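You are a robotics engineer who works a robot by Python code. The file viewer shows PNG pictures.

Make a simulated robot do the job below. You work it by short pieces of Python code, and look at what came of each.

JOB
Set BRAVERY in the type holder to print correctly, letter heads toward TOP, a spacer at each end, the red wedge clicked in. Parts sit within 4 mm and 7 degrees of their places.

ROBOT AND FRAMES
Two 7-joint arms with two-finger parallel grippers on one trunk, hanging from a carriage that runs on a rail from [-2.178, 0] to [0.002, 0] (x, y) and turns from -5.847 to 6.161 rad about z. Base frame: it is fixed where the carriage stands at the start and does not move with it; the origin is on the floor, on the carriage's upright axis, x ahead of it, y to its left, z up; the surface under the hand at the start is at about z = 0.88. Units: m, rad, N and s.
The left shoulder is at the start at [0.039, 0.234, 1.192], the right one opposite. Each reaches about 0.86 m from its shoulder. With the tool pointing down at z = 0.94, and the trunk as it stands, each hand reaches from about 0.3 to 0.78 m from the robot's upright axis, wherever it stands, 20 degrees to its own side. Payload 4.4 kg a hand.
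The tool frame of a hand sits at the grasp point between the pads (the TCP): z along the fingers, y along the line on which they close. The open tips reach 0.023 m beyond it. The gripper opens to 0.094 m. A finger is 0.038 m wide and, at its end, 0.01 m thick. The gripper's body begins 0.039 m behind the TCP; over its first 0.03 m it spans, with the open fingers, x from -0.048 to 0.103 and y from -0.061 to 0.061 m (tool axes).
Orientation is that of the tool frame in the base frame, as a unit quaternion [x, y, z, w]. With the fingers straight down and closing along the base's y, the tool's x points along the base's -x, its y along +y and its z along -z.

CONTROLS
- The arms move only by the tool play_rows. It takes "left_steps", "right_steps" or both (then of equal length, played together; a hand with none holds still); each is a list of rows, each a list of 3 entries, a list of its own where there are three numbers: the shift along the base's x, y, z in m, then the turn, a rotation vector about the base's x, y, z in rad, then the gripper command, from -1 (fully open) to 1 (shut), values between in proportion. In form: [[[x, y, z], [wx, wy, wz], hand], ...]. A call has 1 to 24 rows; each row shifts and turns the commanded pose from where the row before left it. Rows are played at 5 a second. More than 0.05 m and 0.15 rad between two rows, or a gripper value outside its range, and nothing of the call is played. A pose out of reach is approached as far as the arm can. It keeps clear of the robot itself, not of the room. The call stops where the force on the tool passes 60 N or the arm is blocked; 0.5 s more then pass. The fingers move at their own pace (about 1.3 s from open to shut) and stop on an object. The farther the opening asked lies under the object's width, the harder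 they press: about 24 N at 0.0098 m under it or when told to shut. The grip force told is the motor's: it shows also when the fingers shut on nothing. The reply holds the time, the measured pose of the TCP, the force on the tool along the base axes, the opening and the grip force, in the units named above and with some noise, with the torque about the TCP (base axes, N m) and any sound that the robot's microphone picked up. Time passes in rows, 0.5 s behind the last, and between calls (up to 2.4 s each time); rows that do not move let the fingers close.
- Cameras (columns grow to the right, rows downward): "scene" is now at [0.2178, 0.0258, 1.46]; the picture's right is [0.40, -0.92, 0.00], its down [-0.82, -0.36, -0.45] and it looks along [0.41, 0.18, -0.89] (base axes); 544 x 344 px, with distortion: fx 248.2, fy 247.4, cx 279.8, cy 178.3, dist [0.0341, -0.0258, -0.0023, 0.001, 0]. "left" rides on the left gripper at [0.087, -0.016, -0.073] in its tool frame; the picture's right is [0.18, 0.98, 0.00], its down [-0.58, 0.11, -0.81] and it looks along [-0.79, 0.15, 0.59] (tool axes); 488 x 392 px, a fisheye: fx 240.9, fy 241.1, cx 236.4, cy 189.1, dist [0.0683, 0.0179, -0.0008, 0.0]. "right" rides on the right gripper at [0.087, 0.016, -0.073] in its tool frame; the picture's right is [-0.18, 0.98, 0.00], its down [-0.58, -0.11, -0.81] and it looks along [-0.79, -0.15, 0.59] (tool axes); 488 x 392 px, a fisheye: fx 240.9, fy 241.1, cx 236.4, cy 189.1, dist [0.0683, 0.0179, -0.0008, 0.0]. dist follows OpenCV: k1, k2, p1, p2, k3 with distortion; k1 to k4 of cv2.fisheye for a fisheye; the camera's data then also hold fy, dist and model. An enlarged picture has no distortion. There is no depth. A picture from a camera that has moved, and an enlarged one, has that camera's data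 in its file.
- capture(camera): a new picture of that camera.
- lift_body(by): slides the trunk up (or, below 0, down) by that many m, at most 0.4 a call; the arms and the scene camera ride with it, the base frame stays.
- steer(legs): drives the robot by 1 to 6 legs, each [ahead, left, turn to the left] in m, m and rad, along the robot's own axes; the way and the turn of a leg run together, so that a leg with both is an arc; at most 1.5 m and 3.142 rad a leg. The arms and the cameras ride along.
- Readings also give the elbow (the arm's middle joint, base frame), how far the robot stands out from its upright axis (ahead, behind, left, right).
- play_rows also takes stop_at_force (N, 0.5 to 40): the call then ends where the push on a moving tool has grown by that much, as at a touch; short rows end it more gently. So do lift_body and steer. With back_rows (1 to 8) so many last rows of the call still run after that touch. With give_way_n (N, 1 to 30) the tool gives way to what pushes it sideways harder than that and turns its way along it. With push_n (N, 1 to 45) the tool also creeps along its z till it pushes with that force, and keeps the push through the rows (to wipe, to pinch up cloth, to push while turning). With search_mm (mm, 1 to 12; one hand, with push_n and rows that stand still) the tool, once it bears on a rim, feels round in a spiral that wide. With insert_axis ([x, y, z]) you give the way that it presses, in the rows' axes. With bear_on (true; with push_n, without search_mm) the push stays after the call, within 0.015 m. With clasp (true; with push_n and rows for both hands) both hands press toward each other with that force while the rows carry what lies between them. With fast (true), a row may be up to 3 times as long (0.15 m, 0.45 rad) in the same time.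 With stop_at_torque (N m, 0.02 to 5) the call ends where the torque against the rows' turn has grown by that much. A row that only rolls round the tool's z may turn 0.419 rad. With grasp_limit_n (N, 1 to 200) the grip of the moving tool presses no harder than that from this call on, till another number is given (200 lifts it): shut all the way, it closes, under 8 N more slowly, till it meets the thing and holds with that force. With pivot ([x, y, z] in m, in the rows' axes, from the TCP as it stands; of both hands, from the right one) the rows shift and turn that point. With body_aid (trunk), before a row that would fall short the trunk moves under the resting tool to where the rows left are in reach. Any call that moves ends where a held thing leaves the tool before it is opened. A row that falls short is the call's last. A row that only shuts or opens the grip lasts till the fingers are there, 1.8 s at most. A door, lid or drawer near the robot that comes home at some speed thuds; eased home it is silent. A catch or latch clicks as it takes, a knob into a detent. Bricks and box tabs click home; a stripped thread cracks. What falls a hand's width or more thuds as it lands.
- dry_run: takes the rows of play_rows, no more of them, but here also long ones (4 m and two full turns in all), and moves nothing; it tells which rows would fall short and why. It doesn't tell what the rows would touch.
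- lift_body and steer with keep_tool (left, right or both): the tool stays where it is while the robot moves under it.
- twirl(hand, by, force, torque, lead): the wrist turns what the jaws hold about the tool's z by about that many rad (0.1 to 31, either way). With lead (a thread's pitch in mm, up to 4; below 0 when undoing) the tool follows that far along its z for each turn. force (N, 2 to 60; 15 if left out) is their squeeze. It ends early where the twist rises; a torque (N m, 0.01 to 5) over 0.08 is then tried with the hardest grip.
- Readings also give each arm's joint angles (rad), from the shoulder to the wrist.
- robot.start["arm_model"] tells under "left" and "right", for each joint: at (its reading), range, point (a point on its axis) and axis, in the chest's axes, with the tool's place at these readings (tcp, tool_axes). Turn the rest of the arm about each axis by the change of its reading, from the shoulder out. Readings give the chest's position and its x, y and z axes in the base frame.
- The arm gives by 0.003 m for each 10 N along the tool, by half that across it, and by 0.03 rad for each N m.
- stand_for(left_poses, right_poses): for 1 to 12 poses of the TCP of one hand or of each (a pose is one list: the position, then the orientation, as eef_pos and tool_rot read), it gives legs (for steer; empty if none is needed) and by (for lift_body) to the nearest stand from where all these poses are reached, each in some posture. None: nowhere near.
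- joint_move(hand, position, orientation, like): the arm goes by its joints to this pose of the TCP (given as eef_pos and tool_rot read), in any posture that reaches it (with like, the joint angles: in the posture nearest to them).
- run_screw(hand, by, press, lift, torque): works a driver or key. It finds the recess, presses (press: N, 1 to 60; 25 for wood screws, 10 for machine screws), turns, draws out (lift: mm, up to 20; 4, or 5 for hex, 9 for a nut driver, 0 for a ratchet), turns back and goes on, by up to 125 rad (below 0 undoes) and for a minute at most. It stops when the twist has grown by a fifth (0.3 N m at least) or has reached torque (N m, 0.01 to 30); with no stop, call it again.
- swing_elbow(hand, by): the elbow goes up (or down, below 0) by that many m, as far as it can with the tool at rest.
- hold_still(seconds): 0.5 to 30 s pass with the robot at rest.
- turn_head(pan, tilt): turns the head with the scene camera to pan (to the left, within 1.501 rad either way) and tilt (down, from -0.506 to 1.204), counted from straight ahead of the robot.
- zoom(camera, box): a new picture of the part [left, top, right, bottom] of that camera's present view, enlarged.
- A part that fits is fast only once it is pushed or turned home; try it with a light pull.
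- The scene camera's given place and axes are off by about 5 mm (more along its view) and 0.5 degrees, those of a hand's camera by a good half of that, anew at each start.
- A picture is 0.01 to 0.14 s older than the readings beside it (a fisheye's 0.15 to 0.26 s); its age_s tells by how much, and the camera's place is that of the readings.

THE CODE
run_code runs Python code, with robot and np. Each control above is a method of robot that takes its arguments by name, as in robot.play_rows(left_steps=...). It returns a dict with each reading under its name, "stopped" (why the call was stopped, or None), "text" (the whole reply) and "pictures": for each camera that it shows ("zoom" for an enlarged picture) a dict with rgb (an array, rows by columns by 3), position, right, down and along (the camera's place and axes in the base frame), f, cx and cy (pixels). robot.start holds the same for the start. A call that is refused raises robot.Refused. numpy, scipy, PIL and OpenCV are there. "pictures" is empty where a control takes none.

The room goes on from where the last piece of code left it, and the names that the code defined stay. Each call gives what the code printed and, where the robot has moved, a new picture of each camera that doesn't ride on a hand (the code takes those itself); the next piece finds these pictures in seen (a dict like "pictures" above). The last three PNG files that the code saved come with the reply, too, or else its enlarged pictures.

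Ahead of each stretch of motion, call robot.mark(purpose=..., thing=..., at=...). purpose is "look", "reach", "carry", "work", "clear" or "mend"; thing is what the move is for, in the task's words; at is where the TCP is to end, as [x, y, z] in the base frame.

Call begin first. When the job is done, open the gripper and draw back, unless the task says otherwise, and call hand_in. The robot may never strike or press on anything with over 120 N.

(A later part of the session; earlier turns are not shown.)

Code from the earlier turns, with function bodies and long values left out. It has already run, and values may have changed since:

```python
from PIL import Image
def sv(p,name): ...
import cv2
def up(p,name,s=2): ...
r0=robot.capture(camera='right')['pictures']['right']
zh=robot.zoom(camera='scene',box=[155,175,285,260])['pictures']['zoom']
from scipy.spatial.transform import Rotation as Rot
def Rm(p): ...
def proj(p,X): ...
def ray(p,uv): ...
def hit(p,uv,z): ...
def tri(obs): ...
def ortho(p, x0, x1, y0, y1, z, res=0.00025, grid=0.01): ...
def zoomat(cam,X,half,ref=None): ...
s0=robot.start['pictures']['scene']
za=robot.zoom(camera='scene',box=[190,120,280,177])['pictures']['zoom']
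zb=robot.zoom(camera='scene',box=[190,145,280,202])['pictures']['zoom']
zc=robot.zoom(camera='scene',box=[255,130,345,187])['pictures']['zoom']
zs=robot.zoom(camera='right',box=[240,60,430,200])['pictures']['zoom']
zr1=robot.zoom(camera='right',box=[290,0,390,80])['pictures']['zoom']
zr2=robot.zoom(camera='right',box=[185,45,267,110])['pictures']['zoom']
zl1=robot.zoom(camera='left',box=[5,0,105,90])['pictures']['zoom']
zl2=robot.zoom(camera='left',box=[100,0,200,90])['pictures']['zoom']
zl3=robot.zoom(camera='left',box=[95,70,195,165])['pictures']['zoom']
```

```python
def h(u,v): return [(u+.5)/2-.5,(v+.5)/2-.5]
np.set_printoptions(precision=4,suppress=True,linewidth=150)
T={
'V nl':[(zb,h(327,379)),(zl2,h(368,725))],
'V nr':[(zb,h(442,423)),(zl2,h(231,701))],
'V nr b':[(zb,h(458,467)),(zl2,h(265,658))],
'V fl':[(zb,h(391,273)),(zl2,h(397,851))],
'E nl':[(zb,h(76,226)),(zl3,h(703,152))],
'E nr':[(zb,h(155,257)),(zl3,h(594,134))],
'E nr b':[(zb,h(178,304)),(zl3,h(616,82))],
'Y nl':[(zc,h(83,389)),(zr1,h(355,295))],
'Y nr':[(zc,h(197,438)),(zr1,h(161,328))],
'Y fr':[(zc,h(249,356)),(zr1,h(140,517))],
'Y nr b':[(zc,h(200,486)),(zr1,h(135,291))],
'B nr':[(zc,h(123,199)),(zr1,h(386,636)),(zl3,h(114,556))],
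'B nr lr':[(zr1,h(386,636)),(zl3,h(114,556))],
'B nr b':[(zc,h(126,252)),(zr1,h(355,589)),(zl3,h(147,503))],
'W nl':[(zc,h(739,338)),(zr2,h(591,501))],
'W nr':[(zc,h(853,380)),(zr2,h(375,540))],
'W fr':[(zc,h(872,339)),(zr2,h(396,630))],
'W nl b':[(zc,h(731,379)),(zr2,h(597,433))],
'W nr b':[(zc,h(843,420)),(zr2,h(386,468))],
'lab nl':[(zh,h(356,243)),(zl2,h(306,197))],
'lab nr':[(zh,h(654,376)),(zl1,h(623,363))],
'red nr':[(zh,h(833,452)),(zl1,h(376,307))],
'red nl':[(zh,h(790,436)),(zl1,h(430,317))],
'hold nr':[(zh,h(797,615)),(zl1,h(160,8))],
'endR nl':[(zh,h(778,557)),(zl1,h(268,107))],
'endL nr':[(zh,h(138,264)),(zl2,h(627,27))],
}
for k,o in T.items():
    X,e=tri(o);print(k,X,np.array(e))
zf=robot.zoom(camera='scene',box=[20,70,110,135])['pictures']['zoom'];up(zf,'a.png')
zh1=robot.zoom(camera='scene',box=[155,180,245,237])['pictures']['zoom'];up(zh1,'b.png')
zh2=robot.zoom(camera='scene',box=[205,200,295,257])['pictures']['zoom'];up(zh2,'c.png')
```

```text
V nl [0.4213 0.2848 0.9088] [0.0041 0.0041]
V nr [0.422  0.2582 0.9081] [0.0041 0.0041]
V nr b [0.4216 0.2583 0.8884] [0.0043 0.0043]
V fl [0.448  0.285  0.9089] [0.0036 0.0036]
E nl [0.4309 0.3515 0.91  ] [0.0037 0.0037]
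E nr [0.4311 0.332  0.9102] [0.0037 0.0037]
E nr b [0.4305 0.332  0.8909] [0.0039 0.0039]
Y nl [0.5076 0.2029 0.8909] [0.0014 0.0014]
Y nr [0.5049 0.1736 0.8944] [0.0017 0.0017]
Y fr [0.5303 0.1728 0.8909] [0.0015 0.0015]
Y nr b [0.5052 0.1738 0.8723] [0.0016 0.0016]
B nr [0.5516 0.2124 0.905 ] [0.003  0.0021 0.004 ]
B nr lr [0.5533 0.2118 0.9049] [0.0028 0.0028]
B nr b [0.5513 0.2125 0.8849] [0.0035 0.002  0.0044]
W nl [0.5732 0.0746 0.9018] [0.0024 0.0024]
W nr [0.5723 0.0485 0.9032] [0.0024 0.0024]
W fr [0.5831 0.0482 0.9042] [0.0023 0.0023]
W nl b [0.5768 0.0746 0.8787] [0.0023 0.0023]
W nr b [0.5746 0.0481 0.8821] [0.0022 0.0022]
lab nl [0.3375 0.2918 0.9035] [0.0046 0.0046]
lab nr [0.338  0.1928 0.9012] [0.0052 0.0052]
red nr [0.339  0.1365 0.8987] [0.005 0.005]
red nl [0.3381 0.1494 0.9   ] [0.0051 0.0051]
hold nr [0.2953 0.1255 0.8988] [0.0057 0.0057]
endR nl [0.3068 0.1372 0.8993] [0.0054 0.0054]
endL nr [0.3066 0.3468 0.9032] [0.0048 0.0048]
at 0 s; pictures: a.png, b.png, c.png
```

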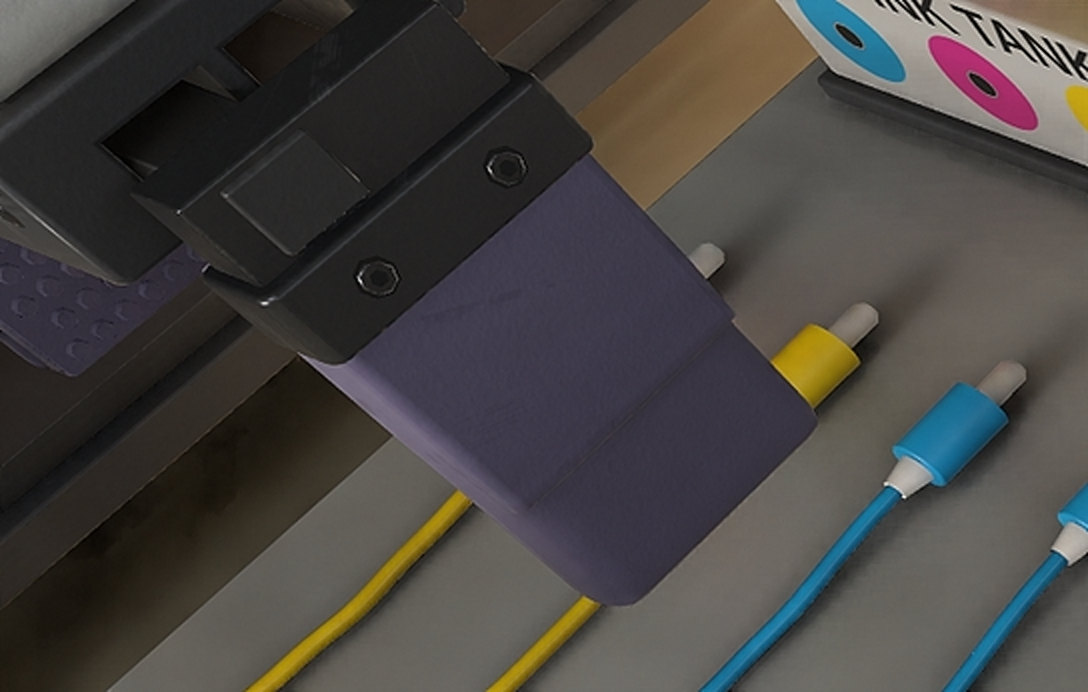

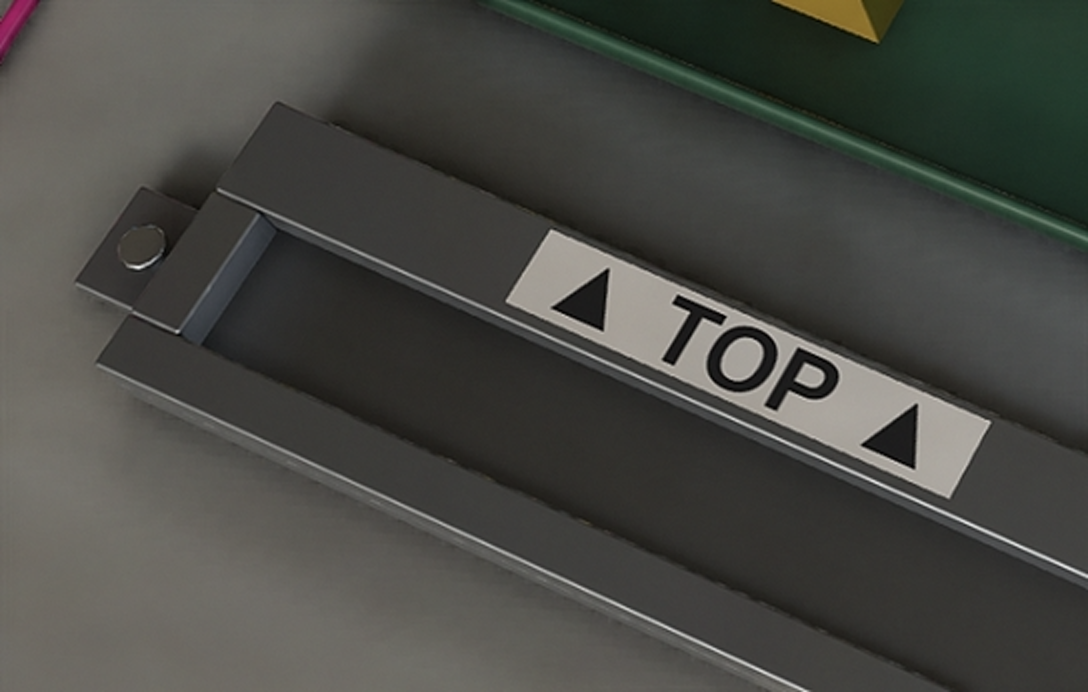

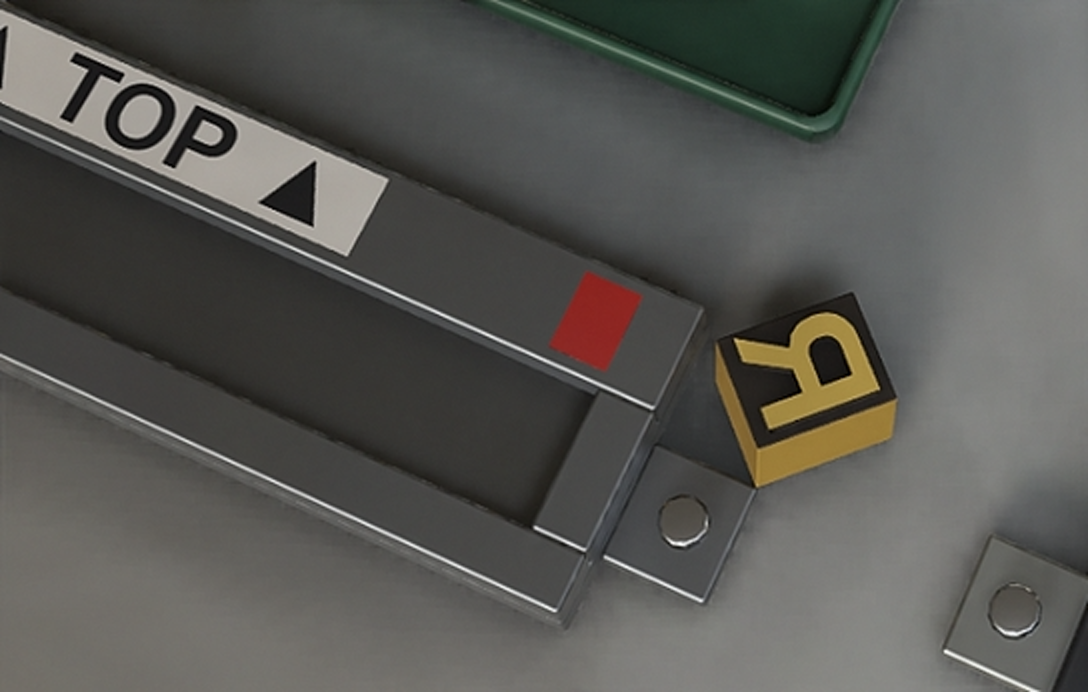

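```python
from scipy.optimize import least_squares
P={}; PRI={}
for c,sp,sr in (('scene',.005,.009),('left',.003,.005),('right',.003,.005)):
    for i in range(6):
        P[f'{c}{i}']=0.; PRI[f'{c}{i}']=(0,(sp*(1.5 if i==2 else 1)) if i<3 else sr)
P.update(zt=.88,zy=.883,H=.02,D=.026,HS=.017,HW=.022,hH=.012,hF=.004)
PRI['zt']=(.88,.004)
W0=dict(V=.026,E=.0195,A=.026,R=.022,P=.021,F=.019,Y=.025,B=.021,S=.015,W=.012)
for k,v in W0.items(): P['w'+k]=v; PRI['w'+k]=(v,.01)
OB=dict(V=(.434,.272,0,'V','zy','H'),E=(.444,.342,0,'E','zy','H'),A=(.483,.272,0,'A','zy','H'),R1=(.545,.331,0,'R','zy','H'),P=(.486,.326,0,'P','zy','H'),F=(.544,.275,0,'F','zy','H'),
 Y=(.51,.187,90,'Y','zy','H'),B=(.559,.224,-100,'B','zy','H'),R2=(.345,.1,-45,'R','zt','H'),SB=(.437,.153,-45,'S','zy','HS'),SA=(.61,.365,0,'S','zt','HS'),W=(.577,.061,-90,'W','zt','HW'))
for k,o in OB.items(): P[k+'x'],P[k+'y'],P[k+'t']=o[0],o[1],np.radians(o[2])
P.update(Cx=.32,Cy=.242,Ct=0.,Ca=.028,Cb=.21,Cn=.012,Cf=.024,Ce=.012)
def cor(p,cam,Q=None):
    Q=Q or P
    e=np.array([Q[f'{cam}{i}'] for i in range(6)]); R=Rm(p)
    R2=Rot.from_rotvec(e[3:]).as_matrix().T@R
    q=dict(p);q['position']=p['position']+e[:3]@R;q['right'],q['down'],q['along']=R2
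    return q
def pt(name,c,Q=None):
    Q=Q or P
    if name=='pt': return np.array([Q[c+'_x'],Q[c+'_y'],Q[c+'_z']])
    if name=='top': return np.array([Q[c+'_x'],Q[c+'_y'],Q['zt']+Q['hH']])
    sd=1 if c[0]=='f' else -1; sw=1 if c[1]=='l' else -1; bot=len(c)>2
    if name in('C','O'):
        a=sd*Q['Ca']/2;b=sw*Q['Cb']/2
        if name=='O': a+=Q['Cf'] if sd>0 else -Q['Cn']; b+=sw*Q['Ce']
        z=Q['zt']+(Q['hF'] if bot else Q['hH']); name='C'
    else:
        o=OB[name];a=sd*Q['D']/2;b=sw*Q['w'+o[3]]/2;z=Q[o[4]]+(0 if bot else Q[o[5]])
    t=Q[name+'t']
    return np.array([Q[name+'x']+a*np.cos(t)-b*np.sin(t),Q[name+'y']+a*np.sin(t)+b*np.cos(t),z])
OBS=[]
def add(p,cam,name,flip=False,wt=1.,z0=.89,**cs):
    for c,uv in cs.items():
        if flip: uv=(975-uv[0],975-uv[1])
        uv=h(*uv)
        if name in('pt','top') and c+'_x' not in P:
            X=hit(cor(p,cam),uv,z0)[0]
            P[c+'_x'],P[c+'_y']=X[:2]
            if name=='pt': P[c+'_z']=X[2]; PRI[c+'_z']=(X[2],.2)
        OBS.append((p,cam,name,c,np.array(uv),wt))
add(zb,'scene','V',nl=(327,379),nr=(442,423),fr=(505,318),fl=(391,273),nrb=(458,467),frb=(519,362),nlb=(346,424))
add(zl2,'left','V',nr=(231,701),nl=(368,725),fl=(397,851),nrb=(265,658),nlb=(396,679),flb=(423,808))
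add(zb,'scene','E',nl=(76,226),nr=(155,257),fr=(224,159),fl=(145,128),nrb=(178,304),frb=(245,204),nlb=(101,273))
add(zl3,'left','E',nr=(594,134),nl=(703,152),fl=(712,284),nrb=(616,82),nlb=(721,99),flb=(729,237))
add(zb,'scene','A',nl=(460,169),nr=(562,208),fr=(623,110),fl=(523,71),nrb=(575,255),frb=(633,156),nlb=(475,216))
add(zl3,'left','A',nr=(247,293),nl=(375,314),fl=(402,429),fr=(281,413),nrb=(279,240),nlb=(401,259),flb=(427,379))
add(zr1,'right','A',fr=(805,201),frb=(744,169))
add(za,'scene','P',nl=(243,390),nr=(327,422),fr=(387,324),fl=(305,293),nrb=(345,470),frb=(405,372),nlb=(264,437))
add(zl3,'left','P',nr=(543,338),nl=(646,354),fl=(661,465),nrb=(565,285),nlb=(662,299))
add(za,'scene','R1',nl=(364,196),nr=(454,228),fr=(511,139),fl=(424,107),nrb=(468,281),frb=(525,190),nlb=(381,248))
add(zl3,'left','R1',nr=(575,560),nl=(678,574),fl=(689,666),nrb=(594,506),nlb=(693,519))
add(za,'scene','F',nl=(593,279),nr=(669,306),fr=(724,214),fl=(650,187),nrb=(678,358),frb=(731,263),nlb=(603,330))
add(zr1,'right','F',nr=(750,441),nl=(886,410),fr=(692,640),nrb=(700,399),nlb=(826,371),frb=(645,594))
# Y: head +y
add(zc,'scene','Y',fl=(83,389),nl=(197,438),nr=(249,356),fr=(137,306),flb=(88,437),nlb=(200,486),nrb=(249,401))
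add(zr1,'right','Y',nl=(161,328),fl=(355,295),fr=(322,490),nr=(140,517),nlb=(135,291),flb=(320,258),nrb=(116,477))
# B: head -y
add(zc,'scene','B',nr=(24,141),fr=(123,199),fl=(182,137),nl=(84,78),frb=(126,252),nrb=(30,193),flb=(184,190))
add(zr1,'right','B',fr=(386,636),nr=(546,645),nl=(486,781),fl=(333,773),frb=(355,589),nrb=(505,597),flb=(305,723))
add(zl3,'left','B',fr=(114,556),nr=(245,596),nl=(247,661),fl=(121,625),frb=(147,503),nrb=(274,543))
add(zc,'scene','W',nr=(739,338),fr=(853,380),fl=(872,339),nl=(758,297))
add(zr2,'right','W',fr=(375,540),nr=(591,501),nl=(609,595),fl=(396,630))
add(zc,'scene','pt',wb1=(731,379),wb2=(843,420));add(zr2,'right','pt',wb1=(597,433),wb2=(386,468))
add(zh2,'scene','R2',fl=(853,293),fr=(897,399),nr=(756,448),nl=(716,341),nrb=(756,486),frb=(891,438),nlb=(714,378))
add(zl1,'left','R2',nr=(184,258),nl=(321,364),fl=(304,439),fr=(173,346),nrb=(241,230),flb=(354,410))
add(zb,'scene','SB',nl=(867,524),nr=(892,588),fr=(1021,542),fl=(996,479),nrb=(898,626),frb=(1022,582))
add(zl1,'left','SB',nr=(651,723),nl=(710,764),fl=(675,814),fr=(619,775),nrb=(685,698),nlb=(738,742))
add(zs,'right','SA',flip=True,nl=(38,727),nr=(100,711),fr=(134,629),fl=(74,645),nlb=(73,756),nrb=(129,740),frb=(161,657))
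add(zl3,'left','SA',nr=(757,803),nl=(821,808),fl=(832,879),fr=(774,877),nrb=(768,759),nlb=(829,763))
add(zh1,'scene','O',wt=.5,nl=(96,364),fl=(277,101));add(zh2,'scene','O',wt=.5,nr=(557,611),fr=(702,306))
add(zh1,'scene','C',wt=.5,nl=(181,333),fl=(259,213),flb=(277,229));add(zh2,'scene','C',wt=.5,nr=(533,527),fr=(600,391))
add(zl2,'left','O',wt=.5,fl=(716,411));add(zl2,'left','C',wt=.5,nl=(627,27),fl=(643,247))
add(zl1,'left','O',wt=.5,nr=(160,8),fr=(381,396));add(zl1,'left','C',wt=.5,nr=(268,107),fr=(365,284))
add(zh1,'scene','top',Lnl=(506,302),Lfl=(552,229),Lfr=(991,423),Lnr=(950,498))
add(zl2,'left','top',Lnl=(306,197),Lfl=(332,321));add(zl1,'left','top',Lnr=(623,363),Lfr=(659,449))
add(zh2,'scene','top',Mnl=(551,346),Mnr=(606,370),Mfr=(641,295),Mfl=(586,272))
add(zl1,'left','top',Mnr=(376,307),Mnl=(430,317),Mfl=(474,403),Mfr=(421,393))
add(zs,'right','pt',flip=True,sgbr=(944,579),sgbl=(212,720));add(zc,'scene','pt',sgbr=(735,225));add(za,'scene','pt',sgbl=(581,30));add(zl3,'left','pt',sgbl=(668,752))
def solve(show=True):
    keys=list(P)
    groups={}
    for i,o in enumerate(OBS): groups.setdefault((id(o[0]),o[1]),[]).append(i)
    def res(v):
        Q=dict(zip(keys,v));r=np.zeros((len(OBS),2))
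        for (_,cam),idx in groups.items():
            q=cor(OBS[idx[0]][0],cam,Q)
            X=np.array([pt(OBS[i][2],OBS[i][3],Q) for i in idx])
            r[idx]=(proj(q,X)-np.array([OBS[i][4] for i in idx]))*np.array([OBS[i][5] for i in idx])[:,None]/0.6
        return np.r_[r.ravel(),[(Q[k]-m)/s for k,(m,s) in PRI.items()]]
    s=least_squares(res,np.array([P[k] for k in keys]),x_scale=.001,method='lm')
    P.update(zip(keys,s.x)); sd=np.sqrt(np.diag(np.linalg.pinv(s.jac.T@s.jac)))
    r=s.fun[:2*len(OBS)].reshape(-1,2);print('rms',np.sqrt((r**2).mean()))
    for o,e in zip(OBS,r):
        if np.hypot(*e)>3: print('  out',o[1:4],e)
    global SD; SD=dict(zip(keys,sd))
    if show: print('; '.join('%s %.1f(%.1f)'%((k,np.degrees(P[k]),np.degrees(SD[k])) if (k[-1]=='t' and k!='zt') else (k,P[k]*1e3,SD[k]*1e3)) for k in keys))
solve()
zg=robot.zoom(camera='scene',box=[165,35,295,135])['pictures']['zoom'];up(zg,'a.png')
zl4=robot.zoom(camera='left',box=[140,120,260,230])['pictures']['zoom'];up(zl4,'b.png')
zl5=robot.zoom(camera='left',box=[25,105,105,215])['pictures']['zoom'];up(zl5,'c.png')
```

```text
rms 1.4945785756931866
  out ('scene', 'W', 'fr') [3.402  1.7409]
  out ('right', 'W', 'fr') [-3.0275  0.1556]
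  out ('right', 'W', 'nr') [ 3.9348 -0.1661]
  out ('right', 'W', 'nl') [ 3.0596 -1.0669]
  out ('scene', 'R2', 'fl') [-3.5515 -1.5181]
  out ('scene', 'R2', 'fr') [-2.5503  2.2227]
  out ('scene', 'R2', 'nr') [0.3481 7.2718]
  out ('scene', 'R2', 'nl') [-2.34    2.7774]
  out ('scene', 'R2', 'nrb') [ 3.6373 -2.8431]
  out ('scene', 'R2', 'frb') [ 2.2192 -7.5101]
  out ('scene', 'R2', 'nlb') [ 3.6495 -4.0338]
  out ('left', 'R2', 'nr') [ 1.9391 -8.2808]
  out ('left', 'R2', 'nl') [ 0.1343 -5.7321]
  out ('left', 'R2', 'fl') [-4.8744  1.1455]
  out ('left', 'R2', 'fr') [-3.5904 -3.6052]
  out ('left', 'R2', 'nrb') [8.2694 4.9619]
  out ('left', 'R2', 'flb') [-1.8552  9.6213]
  out ('left', 'SA', 'nlb') [-1.0249 -3.2206]
scene0 2.5(2.6); scene1 -0.8(2.3); scene2 3.8(3.6); scene3 9.8(1.8); scene4 3.8(2.2); scene5 -5.0(2.9); left0 0.9(2.6); left1 -0.7(2.0); left2 -4.0(2.8); left3 -5.6(1.2); left4 0.4(2.9); left5 4.1(2.2); right0 0.3(2.2); right1 -0.3(2.1); right2 3.7(2.7); right3 -9.6(2.2); right4 4.1(2.9); right5 7.0(2.2); zt 882.0(3.1); zy 884.7(3.0); H 19.9(0.2); D 27.5(0.2); HS 18.6(0.2); HW 16.4(1.1); hH 15.6(0.3); hF 6.5(1.0); wV 26.8(0.3); wE 19.8(0.2); wA 24.6(0.2); wR 22.9(0.2); wP 20.6(0.2); wF 18.7(0.2); wY 23.6(0.2); wB 21.6(0.2); wS 15.8(0.2); wW 11.7(0.2); Vx 440.6(2.7); Vy 270.2(2.0); Vt 0.7(0.3); Ex 450.9(2.7); Ey 341.3(2.2); Et -0.0(0.3); Ax 496.9(2.8); Ay 270.8(2.1); At 0.3(0.3); R1x 552.2(3.1); R1y 327.5(2.2); R1t 0.8(0.4); Px 496.0(2.9); Py 326.7(2.2); Pt 1.3(0.3); Fx 552.9(3.1); Fy 271.6(2.2); Ft 0.9(0.3); Yx 520.8(2.9); Yy 184.2(2.1); Yt 87.2(0.2); Bx 570.3(3.2); By 222.8(2.2); Bt -103.0(0.3); R2x 355.7(2.5); R2y 100.8(2.3); R2t -44.2(0.3); SBx 447.0(2.7); SBy 151.4(2.2); SBt -45.1(0.4); SAx 627.6(3.5); SAy 362.2(2.4); SAt 7.3(0.4); Wx 588.6(3.3); Wy 61.3(2.6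); Wt -90.7(0.3); Cx 324.6(2.5); Cy 241.0(2.0); Ct -0.0(0.2); Ca 27.8(0.3); Cb 211.1(1.7); Cn 11.8(0.3); Cf 22.2(0.3); Ce 10.9(0.3); wb1_x 585.5(3.4); wb1_y 74.9(2.5); wb1_z 877.3(3.5); wb2_x 583.7(3.4); wb2_y 48.3(2.7); wb2_z 879.7(3.4); Lnl_x 342.1(2.5); Lnl_y 290.6(2.0); Lfl_x 359.2(2.5); Lfl_y 290.7(2.0); Lfr_x 359.0(2.5); Lfr_y 190.9(2.0); Lnr_x 342.2(2.5); Lnr_y 190.9(2.0); Mnl_x 342.1(2.5); Mnl_y 147.4(2.1); Mnr_x 342.2(2.5); Mnr_y 135.8(2.2); Mfr_x 358.0(2.5); Mfr_y 135.8(2.2); Mfl_x 357.9(2.5); Mfl_y 147.7(2.1); sgbr_x 617.7(4.0); sgbr_y 87.2(2.5); sgbr_z 887.6(4.3); sgbl_x 613.9(3.4); sgbl_y 326.6(2.3); sgbl_z 885.9(3.1)
at 0 s; pictures: a.png, b.png, c.png
```

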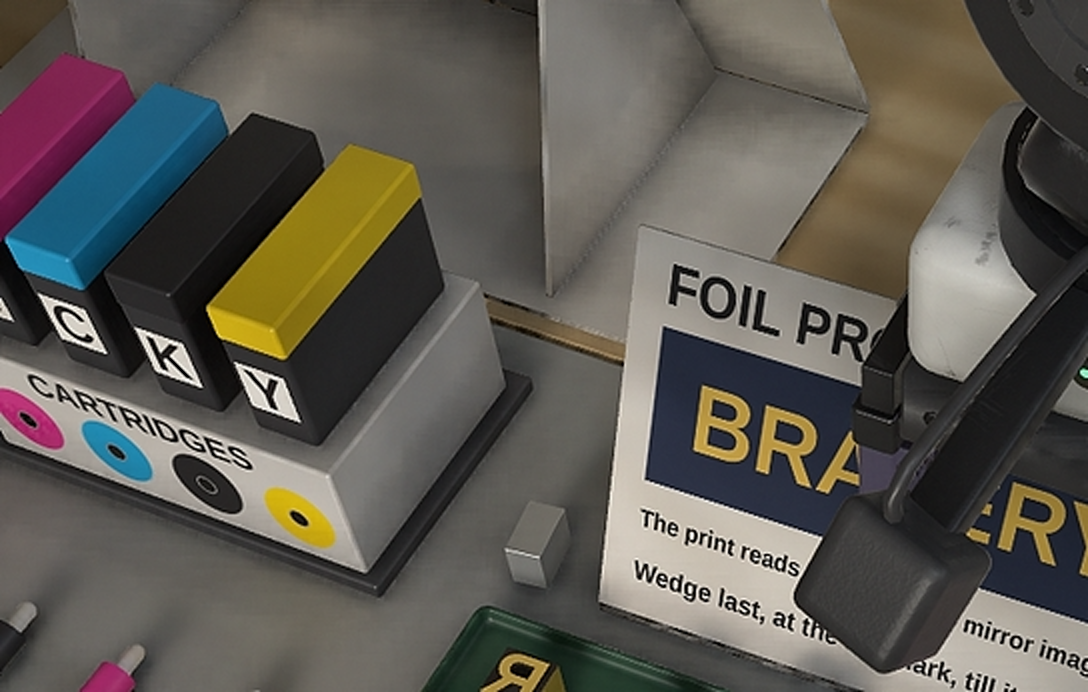

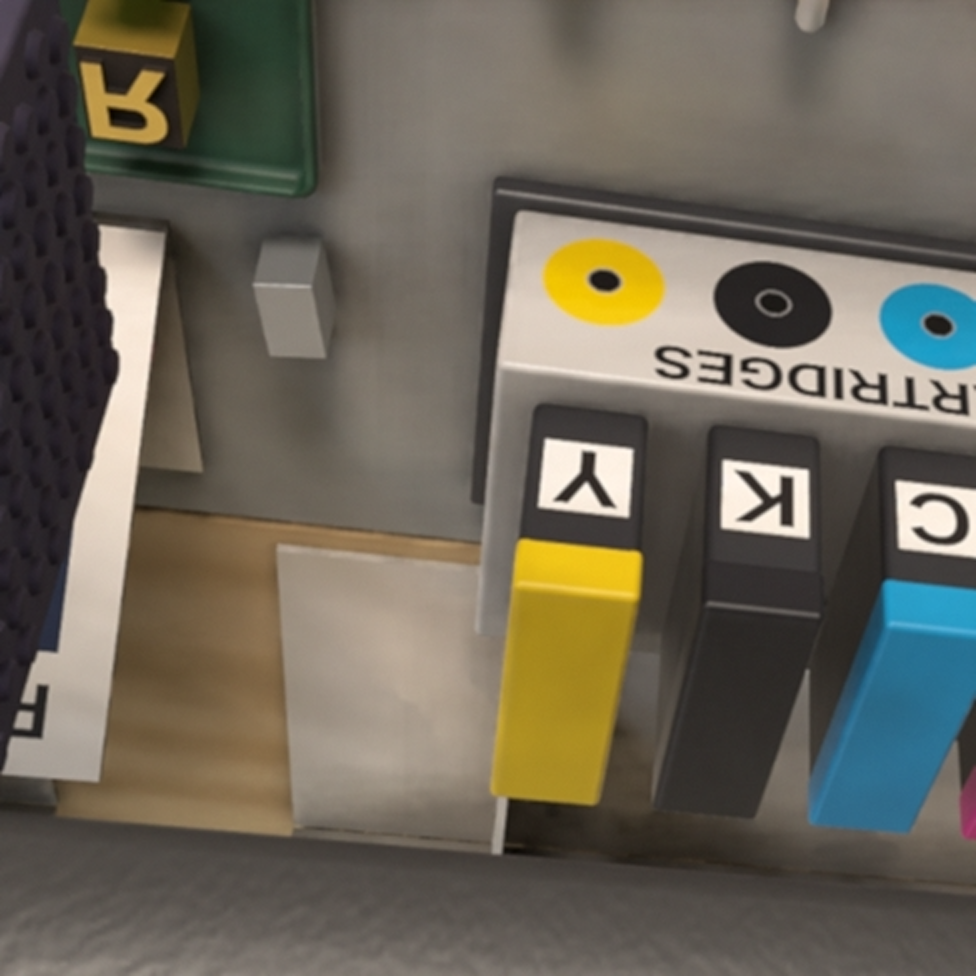

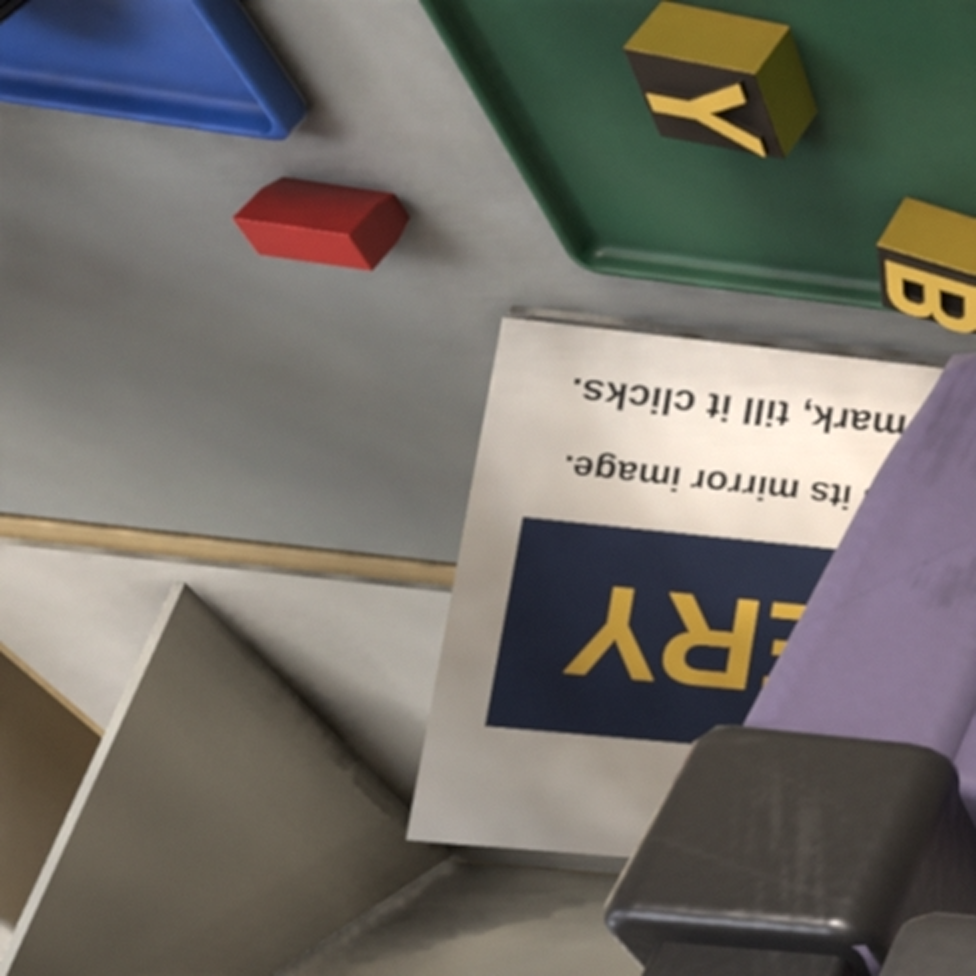

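```python
add(zl5,'left','W',fr=(234,217),nr=(349,233),nl=(373,270),fl=(261,256))
add(zl5,'left','pt',wb1=(393,193),wb2=(283,178),wb3=(409,217),sgbr=(503,317))
add(zl5,'left','Y',nl=(625,48),fl=(755,72),fr=(784,156),nr=(661,135),nlb=(662,2),flb=(787,25),frb=(817,114))
add(zl5,'left','pt',z0=1.,sgtr=(407,839));add(zs,'right','pt',flip=True,z0=1.,sgtr=(897,172),sgtl=(112,266));add(zg,'scene','pt',sgtl=(639,226));add(zl4,'left','pt',sgtl=(98,781))
add(zg,'scene','SA',nl=(505,548),nr=(540,559),fr=(567,507),fl=(534,501),nrb=(546,588),nlb=(513,581),frb=(571,540))
P['zR']=P['zt'];OB['R2']=OB['R2'][:4]+('zR','H')
P['DW']=.027;P['R2a']=0.;P['R2b']=0.
_pt0=pt
def pt(name,c,Q=None):
    Q=Q or P
    X=_pt0(name,c,Q)
    if name=='W':
        t=Q['Wt'];X=X+np.array([np.cos(t),np.sin(t),0])*(Q['DW']-Q['D'])/2*(1 if c[0]=='f' else -1)
    if name=='R2':
        c0=np.array([Q['R2x'],Q['R2y'],Q['zR']+Q['H']]);X=X+np.cross([Q['R2a'],Q['R2b'],0],X-c0)
    return X
solve()
S=lambda p:cor(p,'scene');L=lambda p:cor(p,'left');Rr=lambda p:cor(p,'right')
for k,o in {'box near top':[(S(zg),h(330,477)),(L(zl4),h(499,364))],'box far top':[(S(zg),h(478,282)),(L(zl4),h(477,633))],'box near bot':[(S(zg),h(366,573)),(L(zl4),h(516,211))],
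 'Y near top':[(S(zg),h(275,333)),(L(zl4),h(515,586))],'Y far top':[(S(zg),h(414,165)),(L(zl4),h(493,796))],'Y near bot':[(S(zg),h(318,446)),(L(zl4),h(536,406))]}.items(): print(k,*tri(o))
zR=robot.zoom(camera='scene',box=[245,215,299,249])['pictures']['zoom'];up(zR,'a.png')
zl6=robot.zoom(camera='left',box=[2,2,52,47])['pictures']['zoom'];up(zl6,'b.png')
zhand=robot.zoom(camera='scene',box=[235,10,435,150])['pictures']['zoom'];up(zhand,'c.png')
```

```text
rms 0.8759402806448953
  out ('left', 'SA', 'nlb') [-0.8433 -3.1199]
scene0 3.8(2.5); scene1 -0.9(2.3); scene2 4.4(3.6); scene3 7.3(1.7); scene4 0.3(2.0); scene5 -4.9(2.9); left0 0.8(2.5); left1 -0.0(2.0); left2 -4.1(2.8); left3 -0.4(1.3); left4 0.6(2.8); left5 3.5(2.1); right0 0.6(2.2); right1 -0.9(2.0); right2 2.5(2.7); right3 -6.6(2.1); right4 2.5(2.8); right5 6.3(2.2); zt 881.4(3.1); zy 885.0(3.0); H 19.8(0.2); D 27.5(0.2); HS 18.7(0.2); HW 19.5(0.5); hH 16.9(0.5); hF 7.8(1.1); wV 26.8(0.3); wE 19.7(0.2); wA 24.5(0.2); wR 22.6(0.2); wP 20.6(0.2); wF 18.7(0.2); wY 23.6(0.2); wB 21.5(0.2); wS 15.7(0.2); wW 11.6(0.2); Vx 438.8(2.7); Vy 270.0(2.0); Vt 0.8(0.3); Ex 449.1(2.7); Ey 341.1(2.2); Et 0.0(0.3); Ax 494.9(2.9); Ay 270.7(2.1); At 0.3(0.3); R1x 549.9(3.1); R1y 327.4(2.2); R1t 0.8(0.4); Px 494.0(2.9); Py 326.5(2.2); Pt 1.3(0.3); Fx 550.7(3.1); Fy 271.5(2.2); Ft 0.9(0.3); Yx 518.6(2.9); Yy 184.3(2.1); Yt 87.1(0.2); Bx 568.1(3.2); By 222.8(2.2); Bt -103.1(0.3); R2x 355.1(2.5); R2y 100.6(2.3); R2t -44.9(0.3); SBx 445.2(2.7); SBy 151.4(2.2); SBt -45.0(0.3); SAx 625.4(3.5); SAy 362.0(2.4); SAt 6.9(0.4); Wx 584.9(3.3); Wy 61.8(2.6); Wt -90.7(0.3); Cx 323.1(2.5); Cy 240.7(2.0); Ct 0.0(0.2); Ca 27.7(0.3); Cb 210.9(1.7); Cn 11.9(0.3); Cf 22.1(0.3); Ce 10.9(0.3); wb1_x 581.0(3.3); wb1_y 75.2(2.5); wb1_z 881.4(3.1); wb2_x 580.7(3.3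); wb2_y 48.7(2.6); wb2_z 881.0(3.1); Lnl_x 340.5(2.5); Lnl_y 290.3(2.0); Lfl_x 357.6(2.5); Lfl_y 290.4(2.0); Lfr_x 357.4(2.5); Lfr_y 190.8(2.0); Lnr_x 340.7(2.5); Lnr_y 190.7(2.0); Mnl_x 340.5(2.5); Mnl_y 147.3(2.1); Mnr_x 340.7(2.5); Mnr_y 135.6(2.2); Mfr_x 356.5(2.5); Mfr_y 135.7(2.2); Mfl_x 356.3(2.5); Mfl_y 147.6(2.1); sgbr_x 616.4(3.5); sgbr_y 87.7(2.5); sgbr_z 886.0(3.1); sgbl_x 611.6(3.4); sgbl_y 326.5(2.3); sgbl_z 885.6(3.1); wb3_x 580.4(180.8); wb3_y 83.3(183.9); wb3_z 890.0(200.0); sgtr_x 692.1(3.9); sgtr_y 88.6(2.6); sgtr_z 1014.6(2.5); sgtl_x 685.8(3.8); sgtl_y 328.0(2.4); sgtl_z 1015.7(2.4); zR 882.8(3.1); DW 26.3(0.2); R2a 17.4(6.4); R2b 129.5(5.6)
box near top [0.5832 0.4208 0.9455] [2.068186249507623e-05, 2.068186249490131e-05]
box far top [0.6997 0.4212 0.9468] [0.000490730828579604, 0.0004907308285796596]
box near bot [0.5818 0.4203 0.8912] [0.00010732915215669832, 0.00010732915215672262]
Y near top [0.5927 0.4303 1.0057] [0.000579552739215271, 0.0005795527392154248]
Y far top [0.6912 0.4307 1.0061] [0.00020090684302366232, 0.00020090684302372138]
Y near bot [0.5925 0.4309 0.9493] [0.00015013109086490793, 0.00015013109086485526]
at 0 s; pictures: a.png, b.png, c.png
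```

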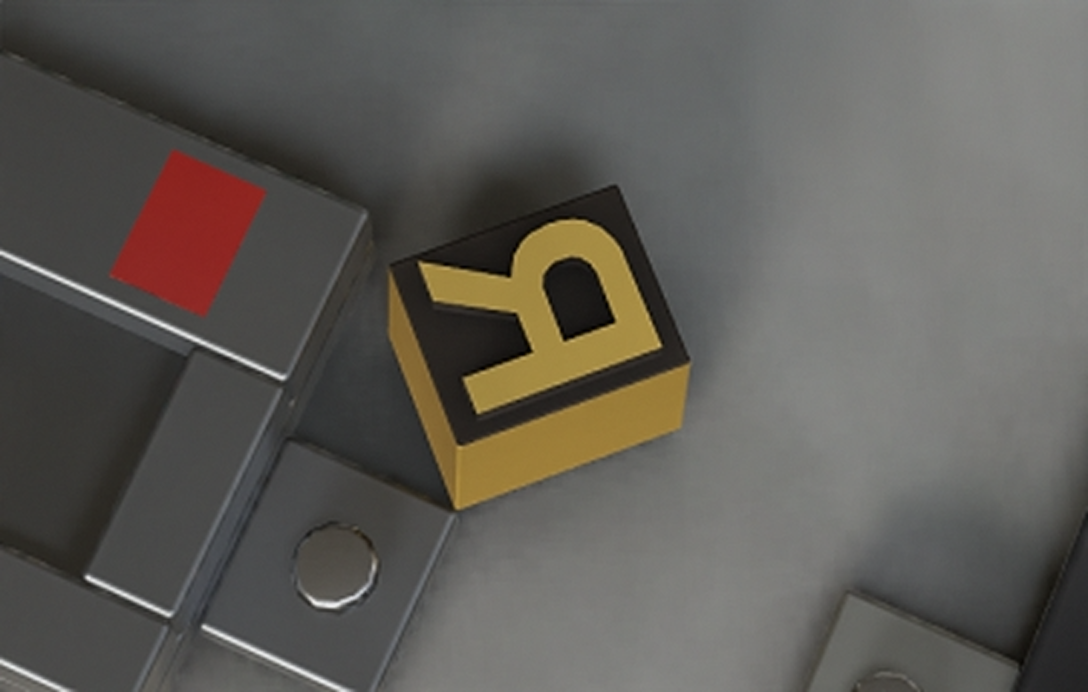

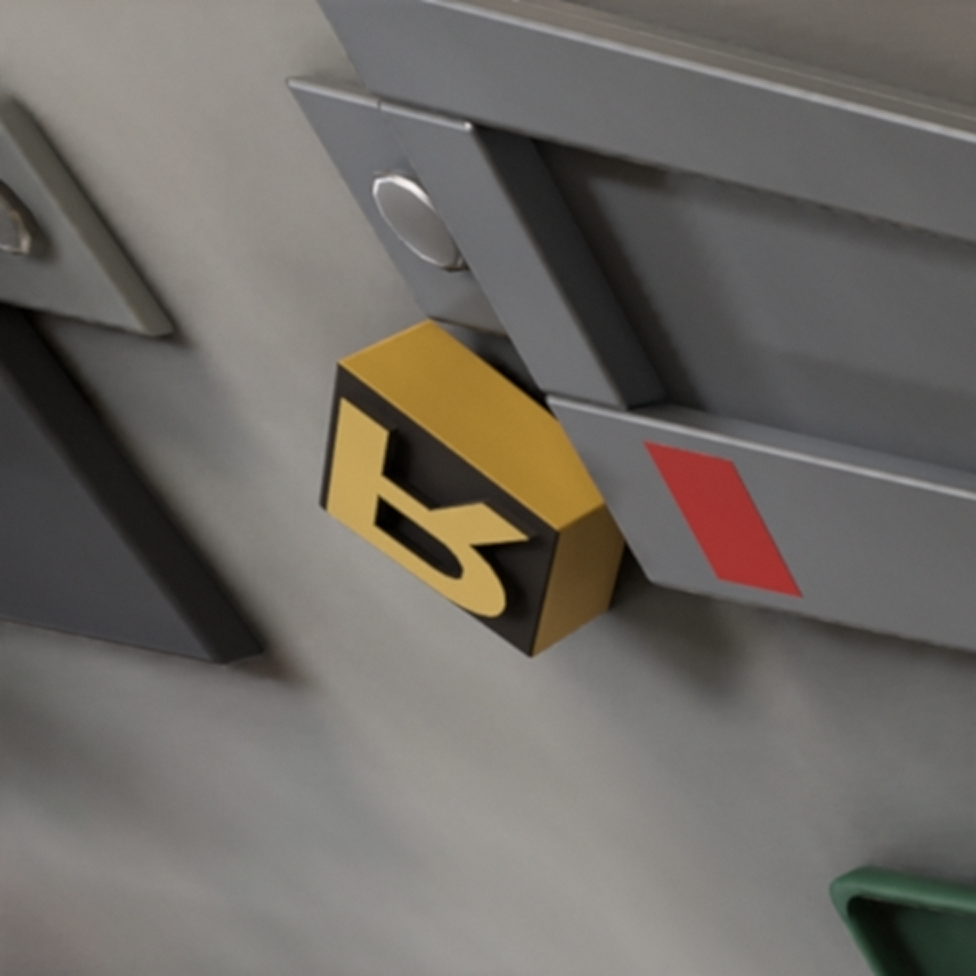

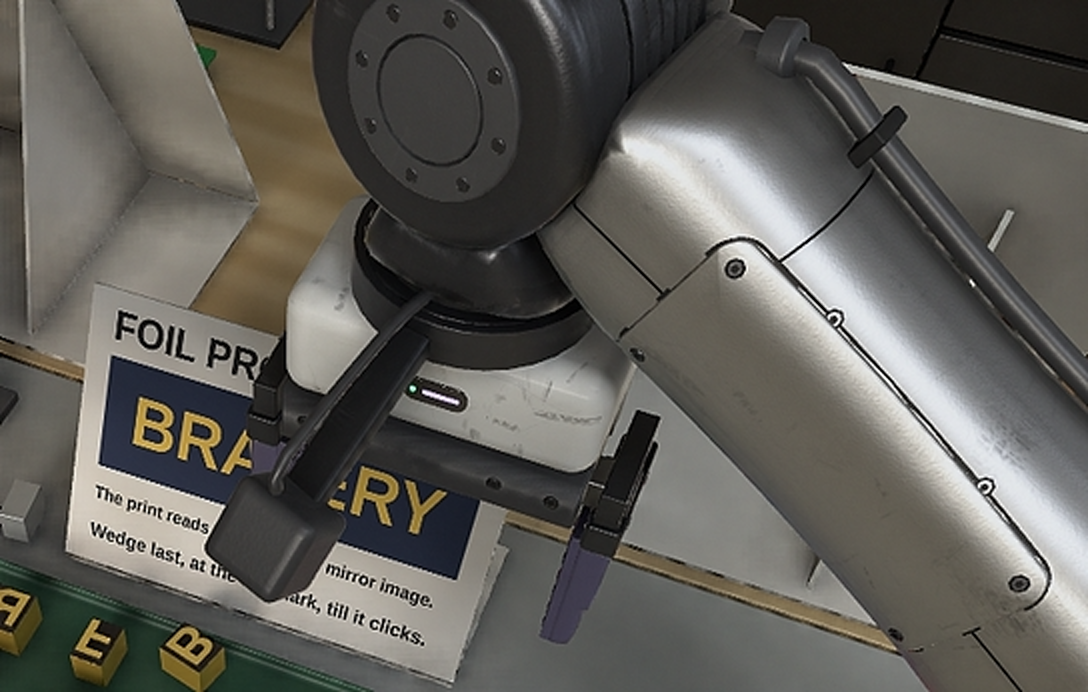

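```python
zlh=robot.zoom(camera='scene',box=[0,10,130,135])['pictures']['zoom'];up(zlh,'a.png')
def toolT(r,hand):
    return np.array(r[hand+'_eef_pos']),Rot.from_quat(r[hand+'_tool_rot']).as_matrix()
pR,RR=toolT(robot.start,'right');pL,RL=toolT(robot.start,'left')
for k,o in {'led':[(S(zhand),h(412,389)),(Rr(r0),h(480,724))],'scr1':[(S(zhand),h(550,503)),(Rr(r0),h(197,511))],'scr2':[(S(zhand),h(493,484)),(Rr(r0),h(290,510))]}.items():
    X,e=tri(o);print(k,(X-pR)@RR,e)
def drawbox(im,p,pos,R,lo,hi,col,s=2):
    import itertools
    C=np.array(list(itertools.product(*zip(lo,hi))))
    for i in range(8):
        for j in range(i):
            if (C[i]!=C[j]).sum()==1:
                X=pos+np.linspace(C[i],C[j],12)@R.T
                uv=(proj(p,X)+.5)*s-.5
                cv2.polylines(im,[np.round(uv*16).astype(np.int32)],False,col,1,cv2.LINE_AA,4)
def big(p,s=2): return cv2.resize(p['rgb'],None,fx=s,fy=s,interpolation=cv2.INTER_CUBIC)
for p,pos,R,n in ((zlh,pL,RL,'b.png'),(zhand,pR,RR,'c.png')):
    im=big(p)
    drawbox(im,S(p),pos,R,(-.019,-.057,-.03),(.019,-.047,.023),(0,255,0))
    drawbox(im,S(p),pos,R,(-.03,-.05,-.058),(.03,.05,-.039),(255,0,0))
    drawbox(im,S(p),pos,R,(-.048,-.05,-.1),(.04,.05,-.058),(0,255,255))
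    Image.fromarray(im).save(n)
print(hit(S(za),[h(385,40),h(375,45)],.891),hit(S(zc),[h(550,250)],.891),hit(S(zh2),[h(825,128)],.891))
```

```text
led [ 0.0268  0.0073 -0.0731] [0.0003120458281595689, 0.0003120458281596537]
scr1 [ 0.0261 -0.0384 -0.0461] [0.0007507591422568073, 0.0007507591422567694]
scr2 [ 0.0258 -0.0208 -0.046 ] [0.0007681360705689894, 0.00076813607056907]
[[0.5861 0.3651 0.891 ]
 [0.5838 0.3665 0.891 ]] [[0.5901 0.1229 0.891 ]] [[0.4036 0.119  0.891 ]]
at 0 s; pictures: a.png, b.png, c.png
```

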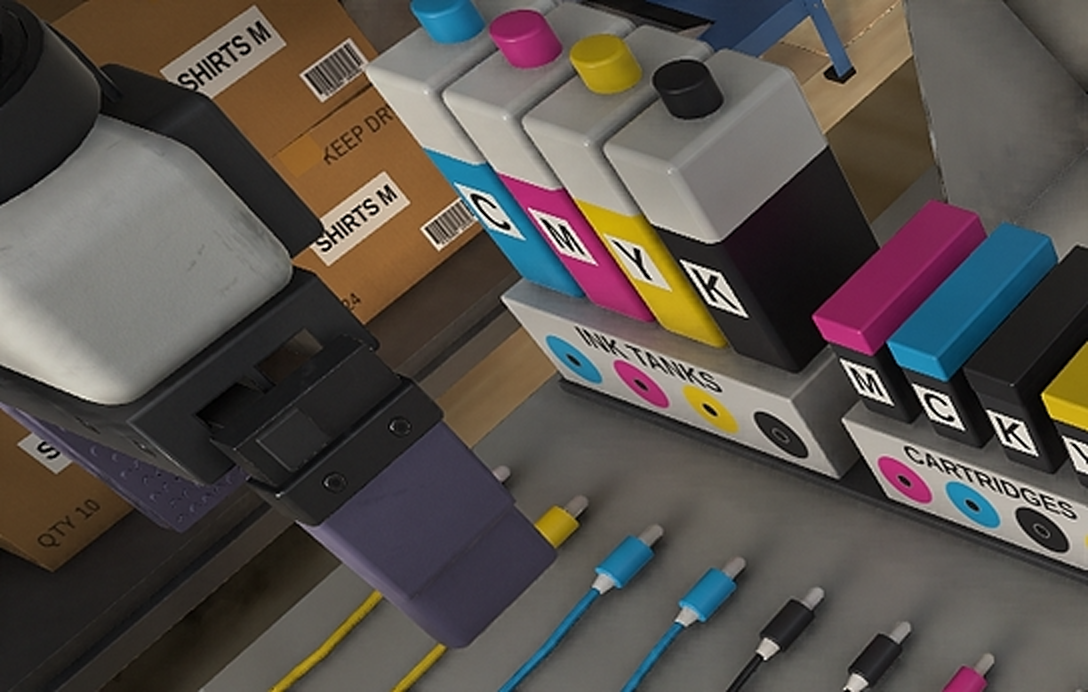

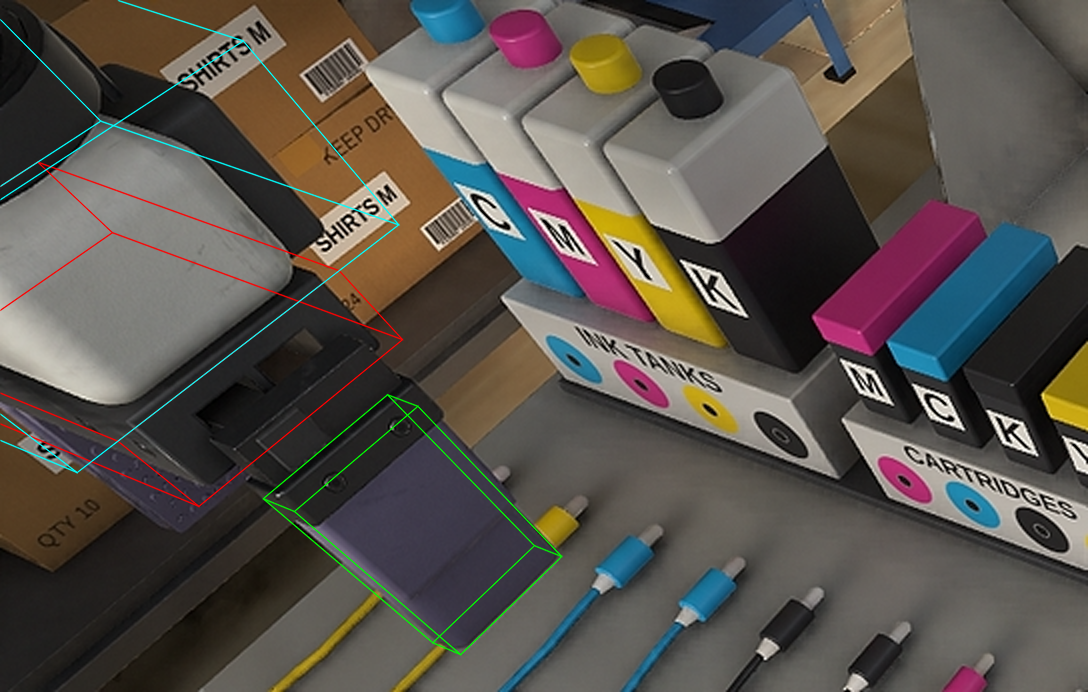

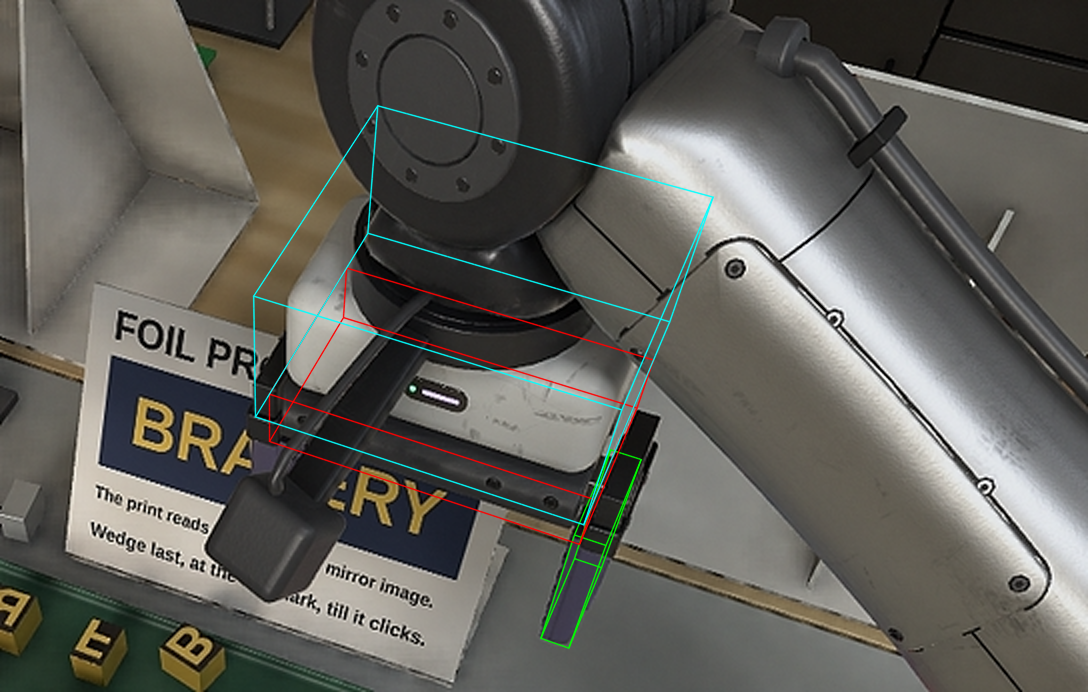

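```python
print('printer lever',tri([(S(s0),(510,142)),(Rr(r0),h(97,452))]))
R0=np.diag([-1.,1,-1])
def Rz(deg): return Rot.from_euler('z',deg,degrees=True).as_matrix()
def ori(psi,lean=0): return Rz(psi)@Rot.from_euler('y',-lean,degrees=True).as_matrix()@R0
print(ori(0,3))
def longrows(p,R,poses):
    rows=[]
    for q,Rq in poses:
        rows.append([(np.array(q)-p).tolist(),Rot.from_matrix(Rq@R.T).as_rotvec().tolist(),-1]);p=np.array(q);R=Rq
    return rows
seq=[((.58,.36,1.0),ori(7,3)),((.613,.36,.915),ori(7,3)),((.58,.36,.96),ori(7,3)),((.311,.337,.96),ori(0,3)),((.311,.337,.922),ori(0,3)),((.52,.184,.96),ori(-3)),((.52,.184,.92),ori(-3)),((.323,.31,.96),ori(-90)),((.323,.31,.922),ori(-90)),((.55,.32,.92),ori(-90)),((.45,.35,.92),ori(-90)),((.39,.3,.96),ori(0)),((.323,.26,.96),ori(90)),((.323,.26,.922),ori(90))]
print(robot.dry_run(left_steps=longrows(pL,RL,seq),right_steps=longrows(pR,RR,[((.40,-.25,1.17),ori(0))]*len(seq)))['text'])
seq=[((.4,.35,1.0),ori(45)),((.323,.26,.96),ori(90)),((.323,.22,.922),ori(90)),((.355,.1,.96),ori(45)),((.355,.1,.92),ori(45)),((.323,.19,.96),ori(90)),((.56,.222,.92),ori(-13)),((.323,.14,.96),ori(90)),((.585,.06,.92),ori(0)),((.323,.14,.922),ori(90))]
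print(robot.dry_run(left_steps=longrows(pL,RL,seq),right_steps=longrows(pR,RR,[((.40,-.25,1.17),ori(0))]*len(seq)))['text'])
zp=robot.zoom(camera='scene',box=[380,0,544,300])['pictures']['zoom'];up(zp,'a.png')
```

```text
printer lever (array([ 0.6819, -0.2811,  1.0426]), [0.0020873566968741797, 0.002087356696874173])
[[-0.9986  0.      0.0523]
 [ 0.      1.      0.    ]
 [-0.0523  0.     -0.9986]]
left hand would fall short: row 2, 6, 7, 8 (row 2: joint 1, 2 at its end (1 is at the shoulder); short by 0.022 m and 0.0 rad; another posture of the arm reaches the last pose; with body_aid the robot looks for a place from which the rows are in reach)
left hand would fall short: row 3, 4, 5, 6, 7, 8, 9, 10 (row 3: joint 1, 7 at its end (1 is at the shoulder); short by 0.039 m and 0.0 rad; another posture of the arm reaches the last pose; with body_aid the robot looks for a place from which the rows are in reach)
at 0 s; pictures: scene, a.png
```

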